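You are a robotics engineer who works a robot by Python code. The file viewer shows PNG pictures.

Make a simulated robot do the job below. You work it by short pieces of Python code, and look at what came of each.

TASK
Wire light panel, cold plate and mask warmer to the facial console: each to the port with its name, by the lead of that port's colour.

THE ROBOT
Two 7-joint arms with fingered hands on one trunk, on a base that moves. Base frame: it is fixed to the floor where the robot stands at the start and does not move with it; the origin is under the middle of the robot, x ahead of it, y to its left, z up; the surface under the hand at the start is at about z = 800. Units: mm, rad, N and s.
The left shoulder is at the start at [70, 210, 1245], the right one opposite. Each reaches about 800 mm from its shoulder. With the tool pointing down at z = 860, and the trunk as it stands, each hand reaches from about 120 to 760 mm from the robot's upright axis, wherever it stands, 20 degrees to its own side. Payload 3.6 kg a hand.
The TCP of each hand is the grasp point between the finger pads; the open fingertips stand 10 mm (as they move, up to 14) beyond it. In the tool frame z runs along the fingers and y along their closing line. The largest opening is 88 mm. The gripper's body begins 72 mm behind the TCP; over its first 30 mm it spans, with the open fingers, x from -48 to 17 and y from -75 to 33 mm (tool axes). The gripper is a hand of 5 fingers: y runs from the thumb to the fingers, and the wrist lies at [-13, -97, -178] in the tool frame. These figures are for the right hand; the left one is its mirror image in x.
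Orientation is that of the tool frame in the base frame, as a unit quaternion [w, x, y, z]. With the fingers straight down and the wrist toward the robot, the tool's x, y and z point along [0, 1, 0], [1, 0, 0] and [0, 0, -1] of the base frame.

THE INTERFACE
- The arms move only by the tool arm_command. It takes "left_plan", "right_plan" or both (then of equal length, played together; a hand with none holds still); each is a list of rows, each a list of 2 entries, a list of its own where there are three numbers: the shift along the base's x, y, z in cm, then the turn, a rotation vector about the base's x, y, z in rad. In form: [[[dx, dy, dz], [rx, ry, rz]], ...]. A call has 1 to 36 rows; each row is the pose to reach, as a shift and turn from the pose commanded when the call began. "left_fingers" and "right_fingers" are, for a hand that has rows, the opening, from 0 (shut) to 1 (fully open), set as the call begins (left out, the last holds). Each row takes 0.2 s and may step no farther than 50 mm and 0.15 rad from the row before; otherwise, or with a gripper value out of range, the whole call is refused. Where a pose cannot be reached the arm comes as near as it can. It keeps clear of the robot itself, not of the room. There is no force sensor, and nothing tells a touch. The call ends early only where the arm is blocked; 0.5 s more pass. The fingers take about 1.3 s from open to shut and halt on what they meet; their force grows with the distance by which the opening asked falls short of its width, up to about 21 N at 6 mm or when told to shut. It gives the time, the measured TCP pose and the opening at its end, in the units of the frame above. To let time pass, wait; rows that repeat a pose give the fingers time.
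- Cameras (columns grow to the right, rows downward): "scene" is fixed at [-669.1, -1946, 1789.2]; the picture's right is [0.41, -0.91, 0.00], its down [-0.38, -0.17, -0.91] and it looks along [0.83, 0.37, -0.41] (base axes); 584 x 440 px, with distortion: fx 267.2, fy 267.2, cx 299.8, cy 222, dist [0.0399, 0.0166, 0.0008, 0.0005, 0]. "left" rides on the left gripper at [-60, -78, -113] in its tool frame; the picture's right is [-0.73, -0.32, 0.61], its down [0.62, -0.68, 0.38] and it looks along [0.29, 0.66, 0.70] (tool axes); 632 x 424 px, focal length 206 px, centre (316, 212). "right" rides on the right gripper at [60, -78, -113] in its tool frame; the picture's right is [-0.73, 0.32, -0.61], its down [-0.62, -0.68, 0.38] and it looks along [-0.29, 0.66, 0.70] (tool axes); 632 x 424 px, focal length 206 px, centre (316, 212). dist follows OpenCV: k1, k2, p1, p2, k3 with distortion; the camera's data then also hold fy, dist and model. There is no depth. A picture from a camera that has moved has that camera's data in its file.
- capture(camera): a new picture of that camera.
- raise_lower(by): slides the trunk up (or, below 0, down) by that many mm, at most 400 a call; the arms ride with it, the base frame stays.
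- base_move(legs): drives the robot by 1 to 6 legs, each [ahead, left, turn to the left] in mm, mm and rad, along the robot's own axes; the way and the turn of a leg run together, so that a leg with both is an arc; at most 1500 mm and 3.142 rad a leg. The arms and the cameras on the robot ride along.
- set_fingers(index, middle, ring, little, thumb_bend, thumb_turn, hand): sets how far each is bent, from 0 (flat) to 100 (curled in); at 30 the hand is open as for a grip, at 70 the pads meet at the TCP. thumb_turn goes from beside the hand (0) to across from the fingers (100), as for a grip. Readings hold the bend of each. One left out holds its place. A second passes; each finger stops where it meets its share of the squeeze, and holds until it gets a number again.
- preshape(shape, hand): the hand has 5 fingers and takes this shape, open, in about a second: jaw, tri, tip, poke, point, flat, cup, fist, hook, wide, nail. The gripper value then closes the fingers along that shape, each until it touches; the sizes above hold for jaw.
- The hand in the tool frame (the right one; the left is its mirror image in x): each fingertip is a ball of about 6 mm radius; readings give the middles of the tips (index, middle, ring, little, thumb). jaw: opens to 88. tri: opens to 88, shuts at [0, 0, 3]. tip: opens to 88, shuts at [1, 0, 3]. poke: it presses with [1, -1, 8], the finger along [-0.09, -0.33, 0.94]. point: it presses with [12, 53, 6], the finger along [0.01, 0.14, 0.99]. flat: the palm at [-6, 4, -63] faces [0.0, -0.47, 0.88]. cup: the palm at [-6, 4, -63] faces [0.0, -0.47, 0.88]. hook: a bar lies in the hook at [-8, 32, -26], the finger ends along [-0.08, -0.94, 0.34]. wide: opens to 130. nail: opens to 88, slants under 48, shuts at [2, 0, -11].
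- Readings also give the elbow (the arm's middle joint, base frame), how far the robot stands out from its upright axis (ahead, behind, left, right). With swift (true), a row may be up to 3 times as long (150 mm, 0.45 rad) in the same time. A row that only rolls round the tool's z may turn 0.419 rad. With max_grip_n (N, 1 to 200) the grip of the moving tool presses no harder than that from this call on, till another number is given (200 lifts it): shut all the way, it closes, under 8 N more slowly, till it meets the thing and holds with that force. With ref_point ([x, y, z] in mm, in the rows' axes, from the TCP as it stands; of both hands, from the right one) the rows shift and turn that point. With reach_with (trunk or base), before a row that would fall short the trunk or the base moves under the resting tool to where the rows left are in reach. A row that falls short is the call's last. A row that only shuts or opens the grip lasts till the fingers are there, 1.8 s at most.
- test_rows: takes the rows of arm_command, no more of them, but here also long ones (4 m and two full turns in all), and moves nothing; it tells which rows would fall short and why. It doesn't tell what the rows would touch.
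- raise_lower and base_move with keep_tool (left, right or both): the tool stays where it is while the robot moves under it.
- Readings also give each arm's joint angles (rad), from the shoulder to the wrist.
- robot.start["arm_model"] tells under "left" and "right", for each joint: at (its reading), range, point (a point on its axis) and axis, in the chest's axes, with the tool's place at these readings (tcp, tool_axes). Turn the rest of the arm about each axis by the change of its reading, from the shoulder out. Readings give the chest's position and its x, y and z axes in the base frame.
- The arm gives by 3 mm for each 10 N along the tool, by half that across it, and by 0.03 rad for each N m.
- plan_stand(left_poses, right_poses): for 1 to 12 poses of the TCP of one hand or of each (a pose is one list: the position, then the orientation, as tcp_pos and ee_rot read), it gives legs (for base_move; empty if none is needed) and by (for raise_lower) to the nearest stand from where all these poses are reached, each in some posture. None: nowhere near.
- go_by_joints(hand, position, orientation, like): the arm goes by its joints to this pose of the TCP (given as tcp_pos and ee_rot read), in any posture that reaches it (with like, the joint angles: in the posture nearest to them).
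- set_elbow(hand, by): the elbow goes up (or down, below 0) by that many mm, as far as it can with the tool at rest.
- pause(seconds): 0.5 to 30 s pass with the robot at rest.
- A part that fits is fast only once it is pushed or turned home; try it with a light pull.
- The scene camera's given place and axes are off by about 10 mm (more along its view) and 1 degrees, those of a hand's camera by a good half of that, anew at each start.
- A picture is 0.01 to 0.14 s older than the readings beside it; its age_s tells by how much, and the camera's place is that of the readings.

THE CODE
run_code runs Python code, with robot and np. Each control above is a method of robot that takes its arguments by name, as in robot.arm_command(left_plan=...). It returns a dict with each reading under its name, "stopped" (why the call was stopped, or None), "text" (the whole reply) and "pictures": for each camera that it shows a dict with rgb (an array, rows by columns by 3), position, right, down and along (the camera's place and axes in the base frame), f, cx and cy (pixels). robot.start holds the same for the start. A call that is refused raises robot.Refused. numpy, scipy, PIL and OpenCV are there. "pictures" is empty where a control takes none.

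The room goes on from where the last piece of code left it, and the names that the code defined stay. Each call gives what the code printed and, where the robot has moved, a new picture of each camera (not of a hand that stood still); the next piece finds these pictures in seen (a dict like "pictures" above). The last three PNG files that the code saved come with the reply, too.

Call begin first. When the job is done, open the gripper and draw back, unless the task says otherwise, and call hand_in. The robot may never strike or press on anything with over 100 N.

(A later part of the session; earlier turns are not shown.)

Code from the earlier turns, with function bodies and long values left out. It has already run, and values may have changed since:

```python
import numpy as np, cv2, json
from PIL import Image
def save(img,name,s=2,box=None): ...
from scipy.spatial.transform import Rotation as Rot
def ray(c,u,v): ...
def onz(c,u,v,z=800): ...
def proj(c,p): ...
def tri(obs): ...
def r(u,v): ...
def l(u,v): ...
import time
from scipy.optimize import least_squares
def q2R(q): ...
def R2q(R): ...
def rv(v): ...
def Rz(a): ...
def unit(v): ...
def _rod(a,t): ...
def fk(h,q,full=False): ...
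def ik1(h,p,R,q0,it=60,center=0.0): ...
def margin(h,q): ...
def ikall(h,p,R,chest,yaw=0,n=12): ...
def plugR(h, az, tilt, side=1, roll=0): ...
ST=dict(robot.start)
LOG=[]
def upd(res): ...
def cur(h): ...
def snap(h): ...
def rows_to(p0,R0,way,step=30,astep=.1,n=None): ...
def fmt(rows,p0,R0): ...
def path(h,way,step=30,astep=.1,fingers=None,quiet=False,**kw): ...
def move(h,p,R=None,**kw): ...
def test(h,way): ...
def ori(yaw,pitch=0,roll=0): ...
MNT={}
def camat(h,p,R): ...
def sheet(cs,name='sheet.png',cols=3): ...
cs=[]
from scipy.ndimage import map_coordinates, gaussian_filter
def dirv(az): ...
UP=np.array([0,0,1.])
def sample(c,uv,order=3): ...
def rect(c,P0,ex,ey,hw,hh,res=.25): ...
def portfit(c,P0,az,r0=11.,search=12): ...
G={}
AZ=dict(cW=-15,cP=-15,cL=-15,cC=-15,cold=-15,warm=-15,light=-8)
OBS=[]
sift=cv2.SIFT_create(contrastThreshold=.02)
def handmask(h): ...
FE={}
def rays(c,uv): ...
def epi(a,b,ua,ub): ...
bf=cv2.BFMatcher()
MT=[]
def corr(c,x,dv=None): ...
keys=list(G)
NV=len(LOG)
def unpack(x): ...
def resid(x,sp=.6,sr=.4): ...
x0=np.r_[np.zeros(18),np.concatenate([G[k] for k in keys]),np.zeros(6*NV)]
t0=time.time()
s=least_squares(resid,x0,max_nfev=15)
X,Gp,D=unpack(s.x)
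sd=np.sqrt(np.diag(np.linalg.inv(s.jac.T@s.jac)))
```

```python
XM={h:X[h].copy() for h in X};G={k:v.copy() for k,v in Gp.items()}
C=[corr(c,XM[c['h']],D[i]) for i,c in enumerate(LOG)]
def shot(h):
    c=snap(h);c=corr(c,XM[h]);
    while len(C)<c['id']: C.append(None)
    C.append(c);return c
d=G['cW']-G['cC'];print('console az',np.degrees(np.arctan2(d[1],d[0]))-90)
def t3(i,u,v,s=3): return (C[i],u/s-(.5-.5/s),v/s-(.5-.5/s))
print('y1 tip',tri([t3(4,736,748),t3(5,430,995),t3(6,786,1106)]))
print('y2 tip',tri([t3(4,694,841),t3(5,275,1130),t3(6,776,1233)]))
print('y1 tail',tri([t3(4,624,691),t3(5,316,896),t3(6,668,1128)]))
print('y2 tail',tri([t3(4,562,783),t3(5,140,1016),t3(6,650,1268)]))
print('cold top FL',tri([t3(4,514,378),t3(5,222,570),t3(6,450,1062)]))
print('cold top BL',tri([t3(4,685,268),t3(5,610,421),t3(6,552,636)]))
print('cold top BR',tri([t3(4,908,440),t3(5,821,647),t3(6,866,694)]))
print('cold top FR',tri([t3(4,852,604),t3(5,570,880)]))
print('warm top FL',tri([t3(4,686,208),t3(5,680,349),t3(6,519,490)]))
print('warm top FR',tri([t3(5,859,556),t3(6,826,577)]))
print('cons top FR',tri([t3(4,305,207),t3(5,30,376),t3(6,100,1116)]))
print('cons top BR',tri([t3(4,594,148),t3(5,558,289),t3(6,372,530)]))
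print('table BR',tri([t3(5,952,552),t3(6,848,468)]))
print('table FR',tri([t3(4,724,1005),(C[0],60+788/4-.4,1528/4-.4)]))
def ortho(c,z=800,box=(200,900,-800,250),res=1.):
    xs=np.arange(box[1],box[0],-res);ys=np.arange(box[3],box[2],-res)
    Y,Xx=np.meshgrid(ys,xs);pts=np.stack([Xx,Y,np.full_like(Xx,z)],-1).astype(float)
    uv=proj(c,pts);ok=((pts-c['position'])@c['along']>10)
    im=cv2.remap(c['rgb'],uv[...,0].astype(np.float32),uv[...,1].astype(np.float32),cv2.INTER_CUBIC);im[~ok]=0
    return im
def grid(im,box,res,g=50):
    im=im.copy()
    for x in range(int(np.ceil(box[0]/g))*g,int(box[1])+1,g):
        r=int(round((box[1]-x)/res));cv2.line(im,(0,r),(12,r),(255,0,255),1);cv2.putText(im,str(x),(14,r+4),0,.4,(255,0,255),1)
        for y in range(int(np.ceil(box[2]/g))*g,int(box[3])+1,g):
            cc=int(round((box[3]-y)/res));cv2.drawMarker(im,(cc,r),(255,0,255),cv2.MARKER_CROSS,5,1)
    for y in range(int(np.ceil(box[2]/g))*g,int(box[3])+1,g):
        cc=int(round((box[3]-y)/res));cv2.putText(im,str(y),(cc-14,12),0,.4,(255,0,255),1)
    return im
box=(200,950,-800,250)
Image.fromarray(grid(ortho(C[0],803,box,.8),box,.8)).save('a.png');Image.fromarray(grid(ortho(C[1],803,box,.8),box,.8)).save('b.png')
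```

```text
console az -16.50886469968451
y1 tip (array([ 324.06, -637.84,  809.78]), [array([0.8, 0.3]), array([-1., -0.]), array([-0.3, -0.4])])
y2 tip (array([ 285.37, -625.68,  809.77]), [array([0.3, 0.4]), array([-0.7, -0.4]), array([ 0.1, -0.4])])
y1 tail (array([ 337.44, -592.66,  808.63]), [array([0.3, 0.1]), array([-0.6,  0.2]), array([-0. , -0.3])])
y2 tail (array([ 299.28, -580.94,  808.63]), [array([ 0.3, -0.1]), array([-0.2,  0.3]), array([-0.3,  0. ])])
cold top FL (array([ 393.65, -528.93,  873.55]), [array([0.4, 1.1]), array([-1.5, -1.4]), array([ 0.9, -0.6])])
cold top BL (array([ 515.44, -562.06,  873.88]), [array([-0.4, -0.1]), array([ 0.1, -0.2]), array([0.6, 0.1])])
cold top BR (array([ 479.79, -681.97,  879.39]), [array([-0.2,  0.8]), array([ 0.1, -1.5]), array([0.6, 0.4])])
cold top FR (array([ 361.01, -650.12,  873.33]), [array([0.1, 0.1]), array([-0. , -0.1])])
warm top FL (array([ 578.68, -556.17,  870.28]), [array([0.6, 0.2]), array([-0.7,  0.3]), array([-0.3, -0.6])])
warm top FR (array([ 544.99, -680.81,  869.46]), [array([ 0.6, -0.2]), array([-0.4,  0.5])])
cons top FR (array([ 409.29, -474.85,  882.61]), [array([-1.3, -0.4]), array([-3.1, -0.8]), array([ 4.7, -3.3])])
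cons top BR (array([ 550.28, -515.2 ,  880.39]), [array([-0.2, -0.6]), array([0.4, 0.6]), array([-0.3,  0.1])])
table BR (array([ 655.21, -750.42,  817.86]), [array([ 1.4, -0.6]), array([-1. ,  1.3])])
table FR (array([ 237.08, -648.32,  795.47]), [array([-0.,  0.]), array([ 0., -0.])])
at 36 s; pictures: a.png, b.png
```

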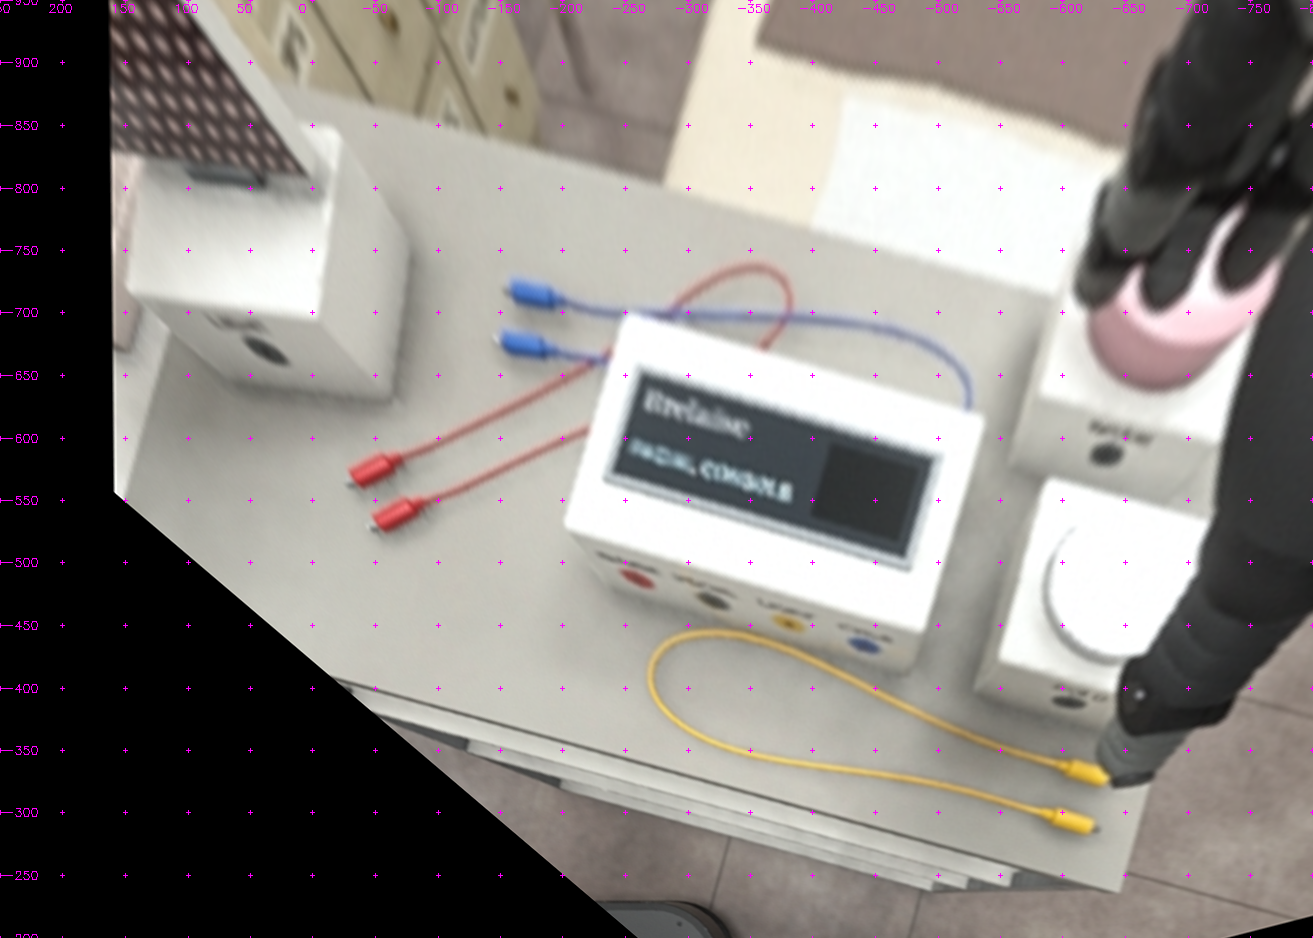

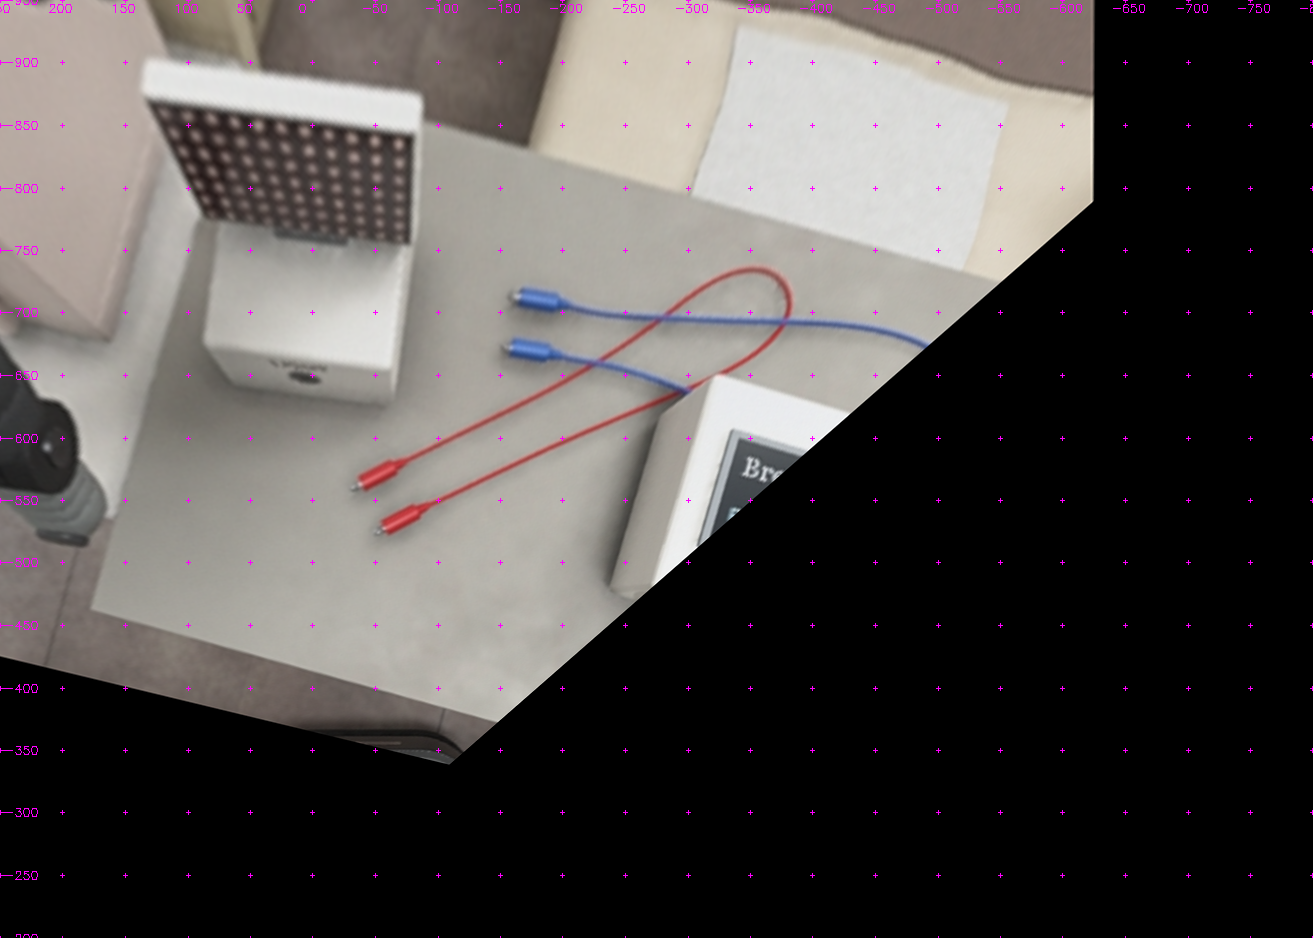

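```python
def side(c,P0,a,hw=35,hh=14,res=.1,ticks=True):
    a=unit(a);v=unit(np.array(P0)-c['position']);n=unit(np.cross(v,a))
    im=rect(c,P0,a,n,hw,hh,res).copy()
    if ticks:
        for x in range(-hw//5*5,hw+1,5):
            u=int((x+hw)/res);cv2.line(im,(u,0),(u,8),(255,0,255),1);cv2.putText(im,str(x),(u-8,22),0,.35,(255,0,255),1)
            for y in range(-10,11,5): cv2.drawMarker(im,(u,int((y+hh)/res)),(255,0,255),cv2.MARKER_CROSS,4,1)
    return im
tip=np.array([285.37,-625.68,809.77]);tail=np.array([299.28,-580.94,808.63]);a=unit(tip-tail);print(a,np.linalg.norm(tip-tail))
tip1=np.array([324.06,-637.84,809.78]);tail1=np.array([337.44,-592.66,808.63]);a1=unit(tip1-tail1)
Image.fromarray(np.hstack([np.vstack([side(C[i],tp-aa*23,aa) for i in (4,5,6,12)]) for tp,aa in((tip,a),(tip1,a1))])).save('a.png')
ims=[rect(C[i],G[k],dirv(-106.5),-UP,25,25,.125) for i,k in((4,'cC'),(9,'cC'),(9,'cL'),(11,'cold'),(5,'warm'),(15,'light'),(20,'cW'),(3,'cW'))]
Image.fromarray(np.vstack([np.hstack(ims[:4]),np.hstack(ims[4:])])).save('b.png')
```

```text
[-0.3  -0.95  0.02] 46.86635573628474
at 36 s; pictures: a.png, b.png
```

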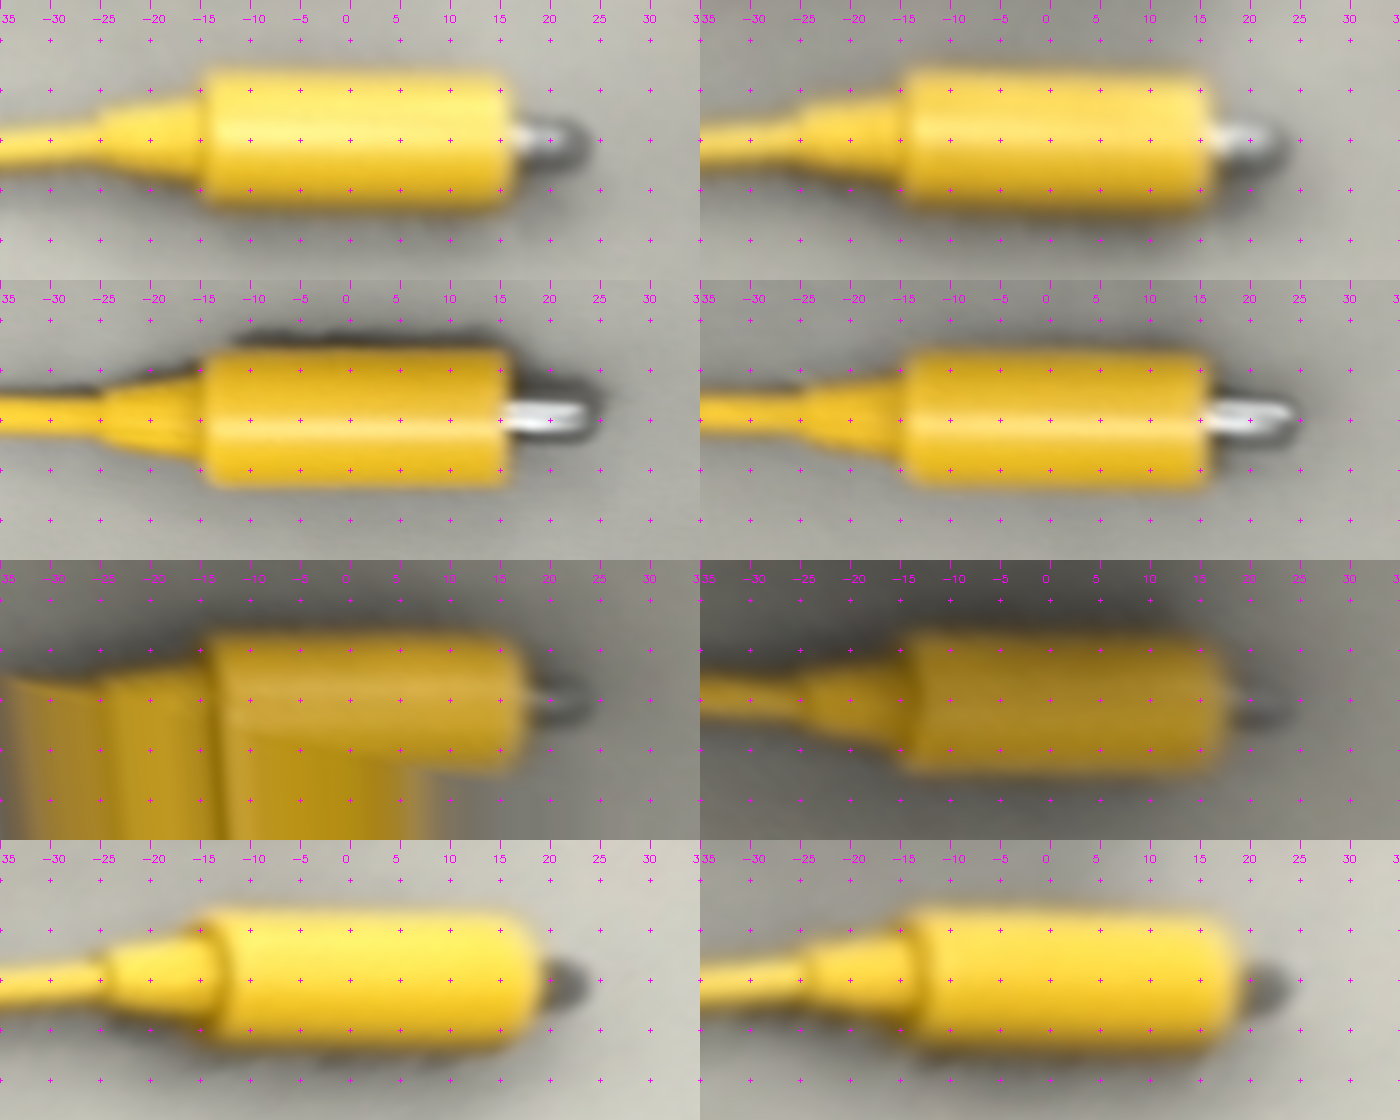

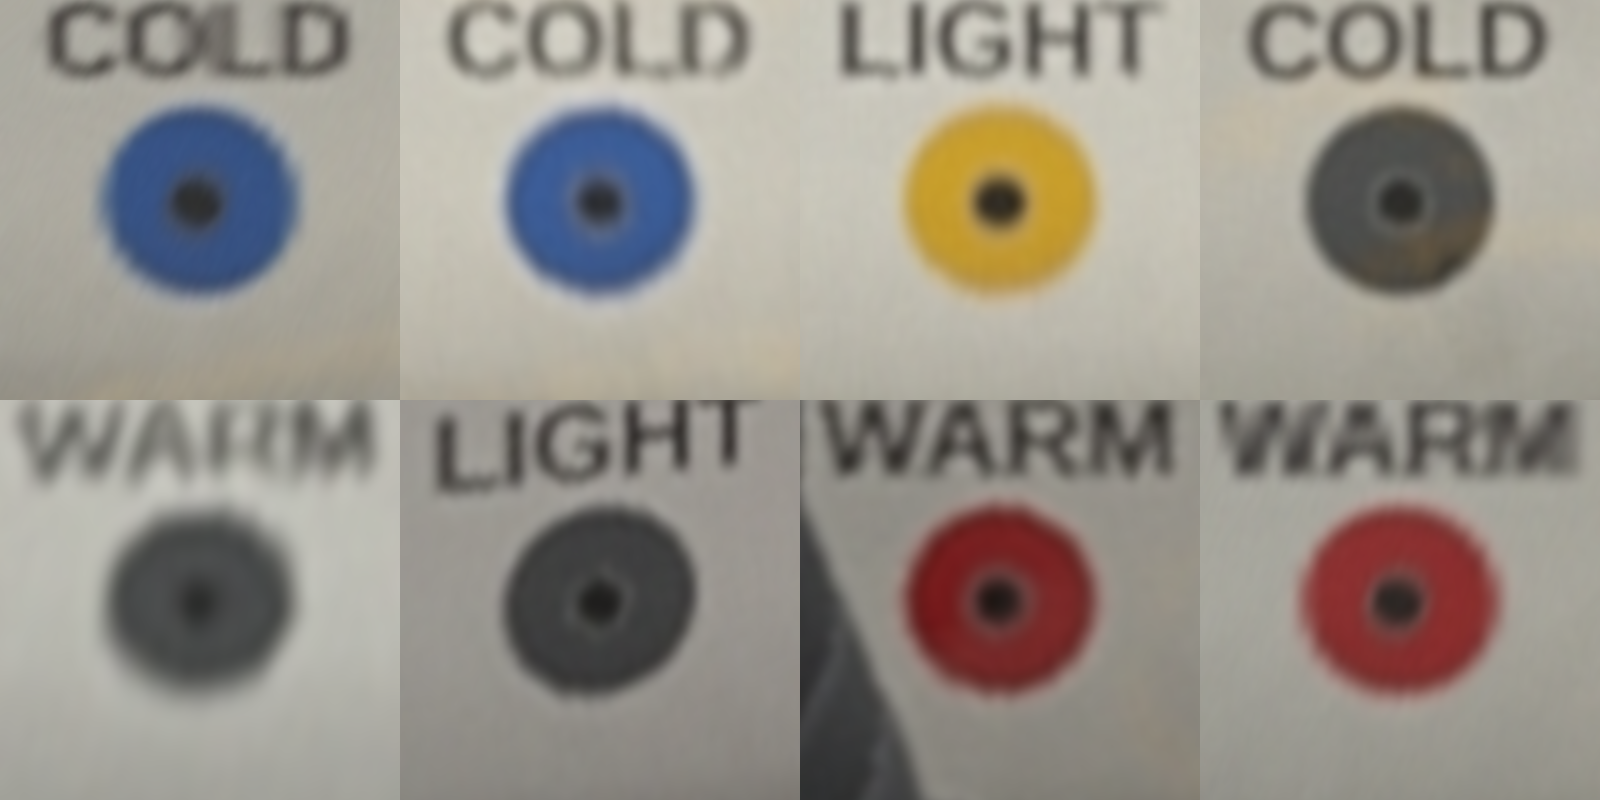

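```python
def fing(h,f,n=1,**kw):
    return upd(robot.arm_command(**{h+'_plan':[[[0,0,0],[0,0,0]]]*n,h+'_fingers':f},**kw))
move('left',[370,-230,990],ori(-30,25,0))
upd(robot.preshape(shape='tri',hand='right'))
for f in (1,.6,.4,.3,.22,.16,.1):
    fing('right',f);print(f,ST['right_width'],ST['right_bend'],np.array(ST['right_fingertips']).ravel())
fing('right',.16)
a=shot('left');b=shot('right')
```

```text
left at [ 369.4 -232.9  981.4] err [-0.6 -2.9 -8.6] ang 2.56 w 87.4 q [ 0.53 -0.16 -1.36  1.83 -0.37 -1.41  0.97]
1 86.2 [31.0, 30.0, 95.0, 96.0, 30.0, 97.0] [  7.5  49.6   1.5  -7.   50.4   2.7 -21.   -6.5 -45.9 -31.5  -6.9 -52.1  -0.2 -49.4   0.6]
0.6 52.5 [46.0, 46.0, 95.0, 96.0, 46.0, 99.0] [  6.8  31.7   2.9  -7.5  32.1   3.5 -21.   -6.5 -45.9 -30.1  -7.3 -51.4  -0.6 -33.1   3. ]
0.4 34.1 [54.0, 54.0, 95.0, 96.0, 54.0, 100.0] [  7.3  23.2   3.3  -6.3  24.2   3.3 -21.   -6.5 -45.9 -31.7  -7.2 -51.1  -0.5 -24.4   2.9]
0.3 25.6 [59.0, 58.0, 95.0, 97.0, 59.0, 100.0] [  7.4  18.1   2.7  -6.6  18.9   3.6 -21.   -6.8 -47.4 -29.8  -6.8 -52.3  -0.1 -18.9   1.4]
0.22 18.3 [61.0, 61.0, 95.0, 96.0, 62.0, 100.0] [  7.1  15.9   2.8  -6.   14.9   2.9 -21.   -6.8 -47.4 -30.2  -6.7 -51.    0.2 -14.9   2. ]
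0.16 13.7 [64.0, 65.0, 95.0, 97.0, 64.0, 100.0] [  7.8  13.2   2.7  -6.9  12.3   3.1 -21.   -6.8 -47.4 -29.6  -6.5 -51.5  -0.3 -11.1   2. ]
0.1 8.4 [65.0, 66.0, 95.0, 96.0, 66.0, 100.0] [  7.2   8.7   3.   -7.   10.    2.4 -20.2  -5.3 -45.4 -30.5  -6.3 -51.3   0.3  -8.8   2. ]
at 46 s; pictures: scene, right, left
```

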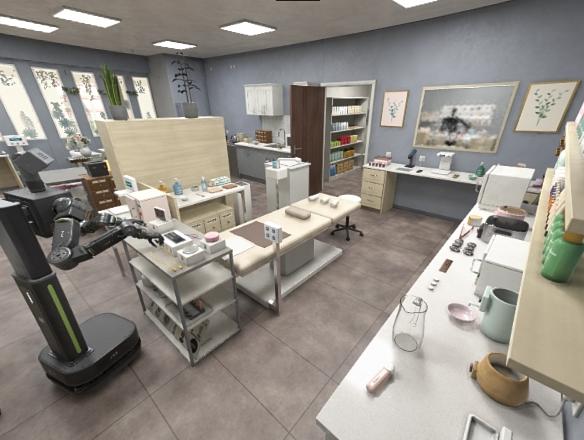

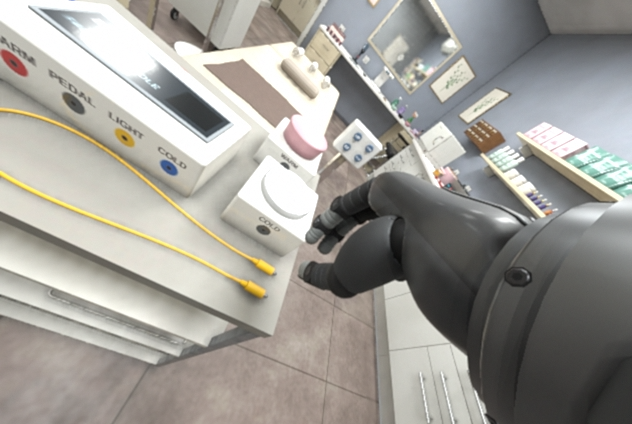

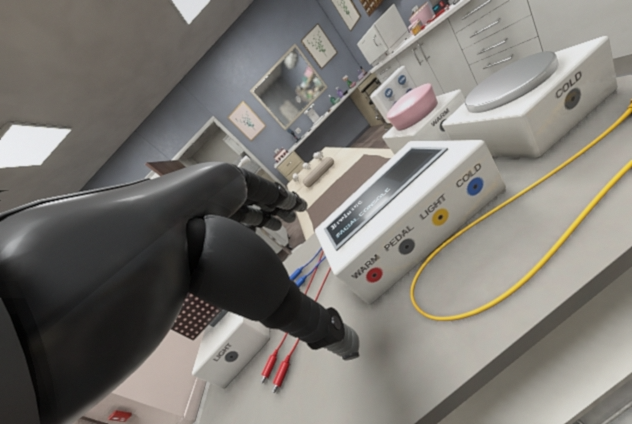

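```python
# closed-form-ish sweep over arm redundancy: numeric IK seeded from several natural postures
SEEDS=[[-0.3,0.5,0.3,1.7,1.5,-0.8,0],[-0.3,0.5,0.3,1.7,-1.5,0.8,0],[0.3,1.2,-0.9,1.5,0,-1,1.5],[0.3,1.2,-0.9,1.5,-1.2,0.9,1.7],[-0.3,0.2,0.2,1.7,2.3,1.0,-1.5],[-0.3,0.4,0,1.7,-0.8,-1,1.6],[0.8,1.0,-1.5,1.5,-0.5,-1,2.5],[0.8,1.0,-1.5,1.5,-2.2,1,-0.5]]
def best(h,p,R,ch,yaw=0,seeds=SEEDS):
    Rc=Rz(yaw);pl=Rc.T@(np.array(p)-ch);Rl=Rc.T@R;out=[]
    for q0 in seeds:
        q,e=ik1(h,pl,Rl,q0,it=50,center=.25)
        if e<2: out.append((margin(h,q),q))
    return sorted(out,key=lambda x:-x[0])
def sroll(h,r): return -r if h=='right' else r   # positive r: wrist swings over the plug (more upright)
R=plugR('right',0,0,1,30);print(R@np.array([-13,-97,-178.]))
t0=time.time()
# robot at origin heading 0; right hand; plug azimuth relative to heading
for az in (0,30):
  for roll in (0,20,37):
    for cz in (1245,1390):
      row=[]
      for p in ([430,0,841],[430,-200,841],[430,-400,841],[600,-200,841]):
        b=best('right',p,plugR('right',az,0,1,roll),np.array([0,0,cz]),seeds=SEEDS[2:])
        row.append('%.2f'%b[0][0] if b else ' -- ')
      print(az,roll,cz,row,b[0][1] if b else '')
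print(time.time()-t0)
```

```text
[-13.    -5.   202.65]
0 0 1245 ['0.03', '0.07', '0.03', '0.03'] [ 1.4   0.1  -2.28  0.76  1.48 -1.38  2.37]
0 0 1390 [' -- ', '0.09', '0.24', ' -- '] 
0 20 1245 ['0.18', '0.16', '0.19', '0.17'] [ 1.38  0.35 -2.01  0.94 -1.67  1.24 -0.88]
0 20 1390 ['0.20', '0.29', '0.47', ' -- '] 
0 37 1245 ['0.31', '0.28', '0.37', '0.28'] [ 1.3   0.49 -1.81  0.95 -1.55  1.14 -1.09]
0 37 1390 ['0.41', '0.48', '0.62', ' -- '] 
30 0 1245 ['0.04', '0.06', '0.11', '0.17'] [ 1.43  0.32 -2.16  1.17 -2.08  1.25 -0.94]
30 0 1390 ['0.03', '0.20', '0.34', ' -- '] 
30 20 1245 ['0.21', '0.18', '0.30', '0.27'] [ 1.36  0.43 -1.93  1.05 -1.84  1.14 -1.31]
30 20 1390 ['0.26', '0.35', '0.59', ' -- '] 
30 37 1245 ['0.31', '0.29', '0.33', '0.26'] [ 1.29  0.42 -1.79  0.79 -1.52  1.15 -1.7 ]
30 37 1390 ['0.42', '0.49', '0.58', ' -- '] 
6.153524398803711
at 46 s; pictures: none, as the robot has not moved
```

```python
HD=-14.6;U=dirv(HD);V=dirv(HD+90)
def uv_(p): return np.array([np.dot(p,U),np.dot(p,V),p[2]])
def W(u,v,z=0): return U*u+V*v+UP*z
def pR(h,az,roll=0,tilt=0): return plugR(h,az,tilt,1,roll if h=='right' else -roll)
AZ.update(cW=-16.5,cP=-16.5,cL=-16.5,cC=-16.5,cold=-15.5,warm=-15.3,light=-6)
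for k in G: print(k,uv_(G[k]))
y1=np.array([330.6,-615.8,809.3]);y2=np.array([292.2,-603.7,809.3]);print(uv_(y1),uv_(y2))
tasks={'pick y1':('left',y1+[0,0,3],pR('left',-106.5)),'pick y2':('left',y2+[0,0,3],pR('left',-107)),
 'cL':('left',G['cL']-dirv(-16.5)*25,pR('left',-16.5,25)),'light':('left',G['light']-dirv(-6)*25,pR('left',-6,30))}
def scan(tasks,vs,czs=(1245,1330,1395),u=40,hd=HD):
  for n,(h,p,R) in tasks.items():
    for cz in czs:
        row=[]
        for v in vs:
            b=best(h,p,R,W(u,v,cz),hd);row.append('%.2f'%b[0][0] if b else ' -- ')
        print(n,cz,' '.join(row))
vs=(-800,-700,-600,-500,-400,-250,-100,0);print(vs);scan(tasks,vs)
```

```text
cW [ 519.89 -145.93  841.16]
cP [ 517.87 -203.98  841.32]
cL [ 516.02 -261.94  841.3 ]
cC [ 514.09 -320.02  841.38]
cold [ 511.67 -475.27  841.43]
warm [ 695.39 -456.54  840.68]
light [612.94 159.86 840.99]
[ 475.15 -512.58  809.3 ] [ 434.94 -510.55  809.3 ]
(-800, -700, -600, -500, -400, -250, -100, 0)
pick y1 1245 0.56 0.35 0.15 0.21 0.21  --   --   -- 
pick y1 1330 0.77 0.52 0.41 0.34 0.27  --   --   -- 
pick y1 1395 0.91 0.71 0.59 0.47 0.20  --   --   -- 
pick y2 1245 0.45 0.31 0.16 0.14 0.15  --   --   -- 
pick y2 1330 0.73 0.52 0.42 0.34 0.26  --   --   -- 
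pick y2 1395 0.89 0.70 0.57 0.48 0.27  --   --   -- 
cL 1245 0.37 0.28 0.21 0.20 0.21 0.21 0.03  -- 
cL 1330 0.53 0.44 0.35 0.29 0.26 0.22  --   -- 
cL 1395 0.29 0.56 0.47 0.39 0.33 0.27  --   -- 
light 1245  --   --   --   --   --  0.28 0.25 0.24
light 1330  --   --   --   --   --  0.39 0.35 0.32
light 1395  --   --   --   --   --   --  0.44 0.40
at 46 s; pictures: none, as the robot has not moved
```

```python
for i,pts in ((13,[(378,290),(378,420)]),(6,[(382,342),(345,100),(390,385),(365,410)]),(7,[(390,382),(365,405),(385,343)])):
    for u,v in pts: print(i,(u,v),uv_(onz(C[i],u,v,0)),uv_(onz(C[i],u,v,450)))
box=(-900,1300,-2000,400)
Image.fromarray(np.hstack([grid(ortho(C[i],0,box,3),box,3,200) for i in (13,7)])).save('a.png')
print(ST['stands out'],ST['robot x, y, heading'],ST['chest position'],ST['trunk travel left (down, up)'])
```

```text
13 (378, 290) [ 1333.65 -1941.01     0.  ] [  911.54 -1315.5    450.  ]
13 (378, 420) [  446.28 -1845.96     0.  ] [  385.97 -1259.2    450.  ]
6 (382, 342) [  295.76 -1805.92     0.  ] [  392.57 -1237.75   450.  ]
6 (345, 100) [ 3030.14 -1960.4      0.  ] [ 2020.32 -1329.72   450.  ]
6 (390, 385) [   51.53 -1806.96     0.  ] [  247.18 -1238.38   450.  ]
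6 (365, 410) [   -5.78 -1540.3      0.  ] [  213.07 -1079.63   450.  ]
7 (390, 382) [   68.88 -1778.42     0.  ] [  212.88 -1179.77   450.  ]
7 (365, 405) [   -2.23 -1514.44     0.  ] [  171.12 -1024.75   450.  ]
7 (385, 343) [  288.31 -1785.97     0.  ] [  341.74 -1184.2    450.  ]
[430.0, 267.0, 269.0, 611.0] [-2.3, -1.0, 0.004] [0.1, -3.0, 1244.2] [-780.0, 159.0]
at 46 s; pictures: a.png
```

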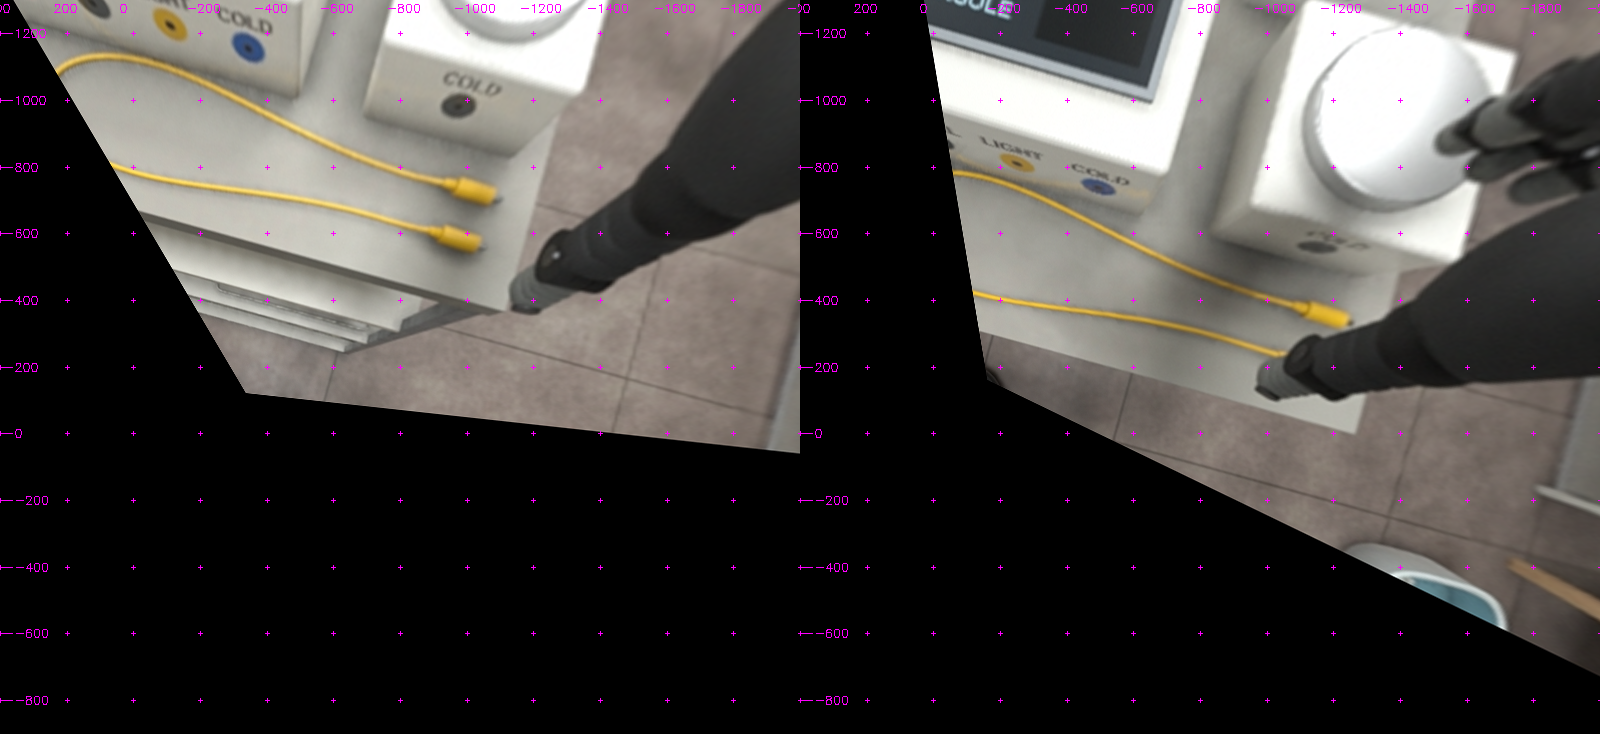

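```python
upd(robot.raise_lower(by=140));print(ST['chest position'],cur('left')[0],cur('right')[0])
for n,v in(('pick y1',-650),('cL',-650),('light',-100)):
    h,p,R=tasks[n]
    for dz in (0,120):
        print(n,dz,[(round(m,2),q) for m,q in ikall(h,p+[0,0,dz],R,W(40,v,1385),HD,n=16)[:3]])
```

```text
[1.7, -2.9, 1382.7] [ 368.7 -235.3 1121.8] [ 258.4 -559.1 1137.8]
pick y1 0 [(np.float64(0.62), array([ 0.03,  0.32, -0.61,  1.47, -0.15, -0.79,  0.74])), (np.float64(0.56), array([ 0.51,  0.59, -1.44,  1.47, -0.07, -0.86,  1.48]))]
pick y1 120 [(np.float64(0.27), array([ 0.67,  0.77, -1.43,  1.92,  0.13, -1.14,  1.39])), (np.float64(0.24), array([-0.07,  0.24, -0.39,  1.92, -0.07, -1.17,  0.45]))]
cL 0 [(np.float64(0.5), array([ 0.89,  0.89, -1.68,  1.18, -2.02,  0.91, -1.05])), (np.float64(0.5), array([ 0.89,  0.89, -1.68,  1.18,  1.12, -0.91,  2.1 ])), (np.float64(0.34), array([ 0.61,  0.86, -1.2 ,  1.18,  0.91, -1.07,  1.98]))]
cL 120 [(np.float64(0.28), array([ 1.18,  1.13, -1.77,  1.58, -1.98,  1.14, -0.98])), (np.float64(0.23), array([ 1.07,  1.13, -1.63,  1.58,  1.13, -1.18,  2.14])), (np.float64(0.08), array([ 1.38, -0.32,  2.05,  1.58, -1.41, -0.83,  0.2 ]))]
light 0 [(np.float64(0.42), array([ 0.97,  0.43, -1.68,  0.71, -1.81,  1.  , -0.99])), (np.float64(0.38), array([ 0.94,  0.43, -1.56,  0.71,  1.24, -1.03,  2.14])), (np.float64(0.14), array([ 0.9 , -0.26,  1.47,  0.71,  1.83,  1.  , -1.87]))]
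light 120 [(np.float64(0.28), array([ 1.31,  0.67, -1.9 ,  1.25, -1.72,  1.13, -0.75])), (np.float64(0.17), array([ 1.17,  0.7 , -1.65,  1.25,  1.28, -1.25,  2.36])), (np.float64(0.03), array([ 1.53, -0.37,  2.32,  1.25, -1.96, -0.77,  1.02]))]
at 49 s; pictures: scene, right, left
```

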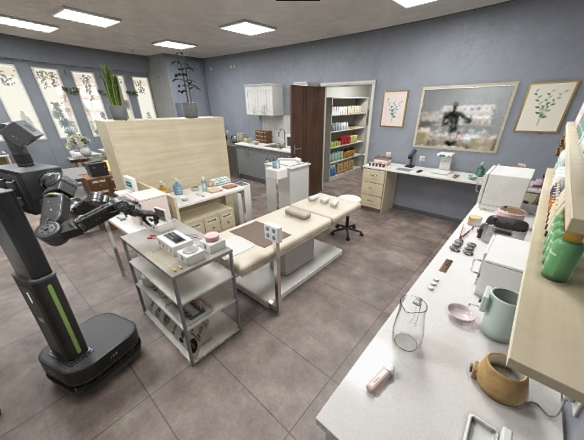

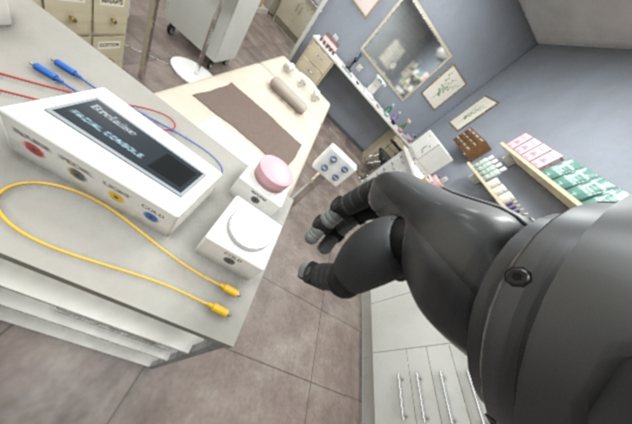

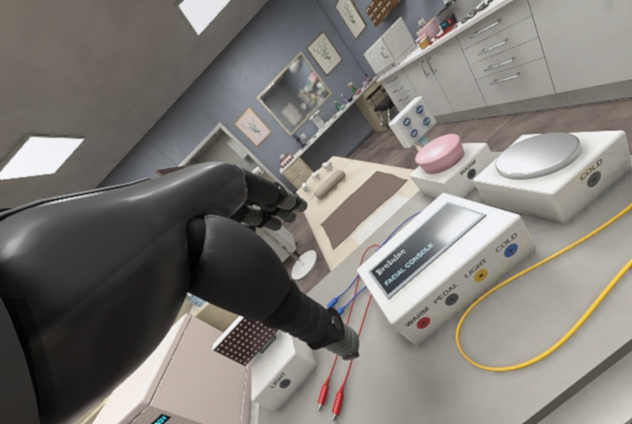

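```python
move('left',[400,100,1040],ori(0,25,0))
move('right',[360,-280,1060],ori(0,25,0))
def goto_base(u,v,hd=HD,**kw):
    x,y,th=ST['robot x, y, heading'];d=Rz(-np.degrees(th))@(W(u,v)-[x,y,0]);dth=np.radians(hd)-th
    legs=[]
    if abs(dth)>.02:
        legs.append([0,0,float(dth)]);d=Rz(-hd)@(W(u,v)-[x,y,0])
    legs.append([float(d[0]),float(d[1]),0.])
    res=upd(robot.base_move(legs=legs,**kw));x,y,th=ST['robot x, y, heading']
    print('base',uv_([x,y,0])[:2],round(np.degrees(th),1),'out',ST['stands out']);return res
goto_base(30,-650)
print(uv_(cur('left')[0]),uv_(cur('right')[0]))
```

```text
left at [ 397.4  102.9 1041.2] err [-2.6  2.9  1.2] ang 0.33 w 87.4 q [-0.2   0.43 -0.68  2.32 -0.59 -1.13  0.89]
right at [ 363.1 -277.9 1058.9] err [ 3.1  2.1 -1.1] ang 0.34 w 13.0 q [-0.65  0.21  0.26  2.45  0.33 -0.74  0.  ]
base [  28.54 -664.98] -14.2 out [454.0, 267.0, 396.0, 344.0]
[ 428.82 -559.27 1040.  ] [ 395.99 -942.62 1057.5 ]
at 61 s; pictures: scene, right, left
```

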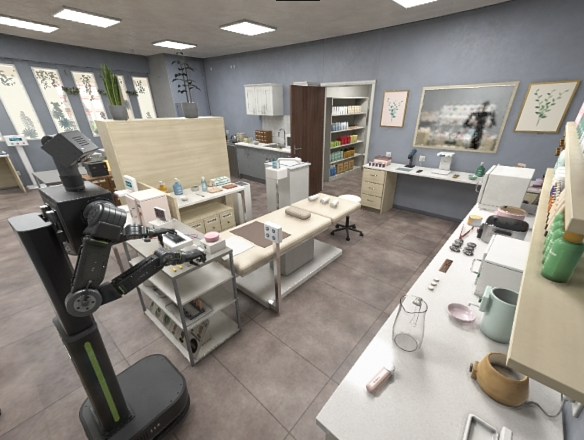

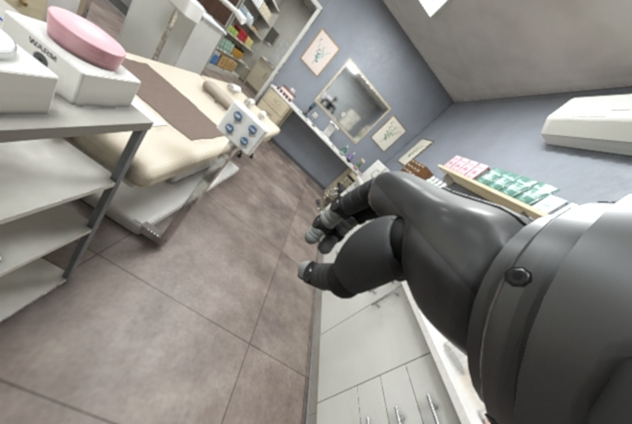

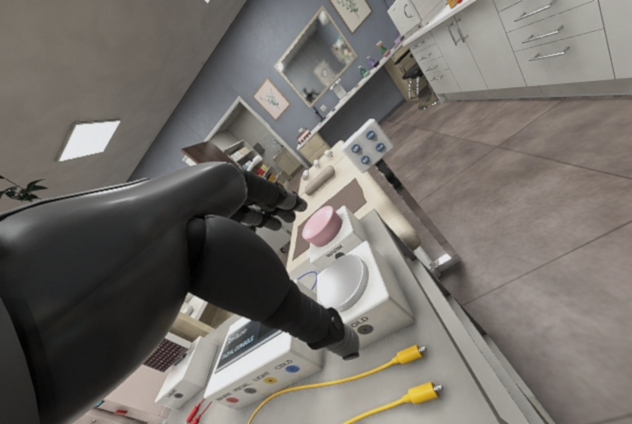

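```python
upd(robot.preshape(shape='tri',hand='left'));fing('left',.3)
move('left',y1+[0,0,125],pR('left',-106.5))
def chest(): return np.array(ST['chest position'])
def heading(): return np.degrees(ST['robot x, y, heading'][2])
def ikchk(h,way,step=40):
    p0,R0=cur(h);q=np.array(ST[h+'_joint angles']);Rc=Rz(heading());worst=0
    for p,R in rows_to(p0,R0,way,step,.15):
        q,e=ik1(h,Rc.T@(p-chest()),Rc.T@R,q,it=30,center=.1);worst=max(worst,e)
    return round(worst,1),round(margin(h,q),2),q
def lookat(h,campos,target,px=(190,200),spin=0):
    # tool pose whose camera is at campos with target at pixel px; spin about the sight line from 'picture upright'
    t,M=MNT[h];u=px[0] if h=='right' else 632-px[0]
    dc=unit([(u-316)/205.5,(px[1]-212)/205.5,1]);dw=unit(np.array(target)-campos)
    def fr(d,dn): x=unit(np.cross(dn,d));return np.stack([x,np.cross(d,x),d],1)
    Cw=rv(dw*np.radians(spin))@fr(dw,-UP)@fr(dc,np.array([0,1.,0])).T
    R=Cw@M.T;return np.array(campos)-R@t,R
pl=cur('left')[0]
for spin in (-40,-20,0,20,40):
    p,R=lookat('right',pl-V*230-U*20+UP*40,pl+UP*40,spin=spin)
    print(spin,uv_(p),uv_(p+R@[-13,-97,-178]),ikchk('right',[(p,R)]))
a=shot('left')
for k in ('cold','cC','cL','warm'):
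    f=portfit(a,G[k],AZ[k])
    if f:print(k,f['P']-G[k],f['r'],f['sc'],f['rms'])
```

```text
left at [ 330.6 -617.   938.3] err [ 0.  -1.2  4. ] ang 0.14 w 25.8 q [ 0.06  0.48 -0.58  1.92  0.04 -1.17  0.69]
-40 [ 546.85 -627.41 1002.07] [ 509.17 -826.68  990.55] (np.float64(0.0), np.float64(0.38), array([ 0.74,  0.33, -1.44,  0.85,  0.23,  1.04,  0.62]))
-20 [ 550.09 -627.69  972.94] [ 509.7  -826.73  969.05] (np.float64(0.0), np.float64(0.36), array([ 0.76,  0.24, -1.52,  0.66,  0.31,  1.06,  0.93]))
0 [ 543.2  -627.09  944.45] [ 502.87 -826.13  948.66] (np.float64(0.0), np.float64(0.34), array([ 0.74,  0.16, -1.59,  0.48,  0.35,  1.08,  1.26]))
20 [ 527.02 -625.68  920.05] [ 489.51 -824.97  931.85] (np.float64(0.0), np.float64(0.25), array([ 0.53, -0.04, -0.23,  0.37,  1.98, -1.16, -1.3 ]))
40 [ 503.5  -623.64  902.68] [ 471.22 -823.38  920.64] (np.float64(0.0), np.float64(0.31), array([ 0.46, -0.02, -0.29,  0.45,  1.94, -1.1 , -0.92]))
cold [-0.4  -1.45 -1.86] 10.514568261725314 0.77423453 2.1108685415551545
cC [ 0.62  2.1  -2.11] 11.801684979473043 0.91162044 0.5907226508433085
cL [ 0.44  1.48 -1.33] 10.976336240333193 0.8603971 1.6395749994889948
warm [ 1.16  4.23 -0.27] 12.362706167972343 0.3637824 2.264373500075098
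at 65 s; pictures: scene, left
```

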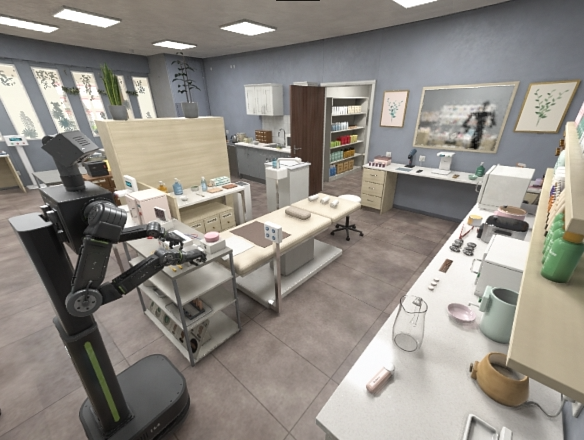

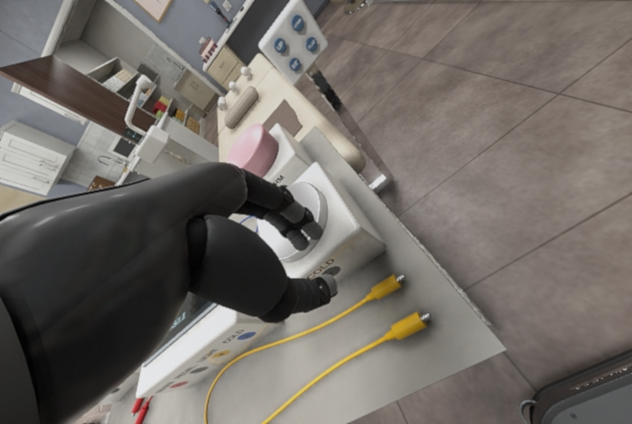

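```python
p,R=lookat('right',pl-V*270-U*20+UP*30,pl+UP*10,spin=-30)
print(uv_(p),ikchk('right',[(p,R)]))
move('right',p,R)
b=shot('right')
def toolview(c,h,plane='yz',off=0,res=.25):
    p,R=cur(h)
    if plane=='yz': ex,ey,ez=R[:,1],R[:,2],R[:,0]
    else: ex,ey,ez=R[:,0],R[:,2],R[:,1]
    im=rect(c,p+ez*off-ey*50,ex,ey,100,80,res).copy()
    for x in range(-100,101,10):
        u=int((x+100)/res);cv2.putText(im,str(x),(u-10,12),0,.35,(255,0,255),1)
        for z in range(-130,31,10):
            v=int((z+130)/res);cv2.drawMarker(im,(u,v),(255,0,255),cv2.MARKER_CROSS,4,1)
            if x==-100: cv2.putText(im,str(z),(2,v+4),0,.35,(255,0,255),1)
    return im
Image.fromarray(toolview(b,'left',off=-7)).save('a.png')
print(ST['left_fingertips'])
```

```text
[ 548.27 -666.11  968.5 ] (np.float64(0.0), np.float64(0.34), array([ 0.75,  0.34, -1.48,  0.73,  0.21,  1.08,  0.81]))
right at [ 361.3 -782.9  968.5] err [-1.36 -0.1   0.  ] ang 0.19 w 13.1 q [ 0.82  0.36 -1.67  0.78  0.41  1.07  0.73]
[[-6.9, 19.0, 3.9], [6.6, 19.4, 3.0], [21.2, -6.0, -46.1], [30.2, -7.5, -52.1], [0.0, -19.2, 2.9]]
at 69 s; pictures: scene, right, a.png
```

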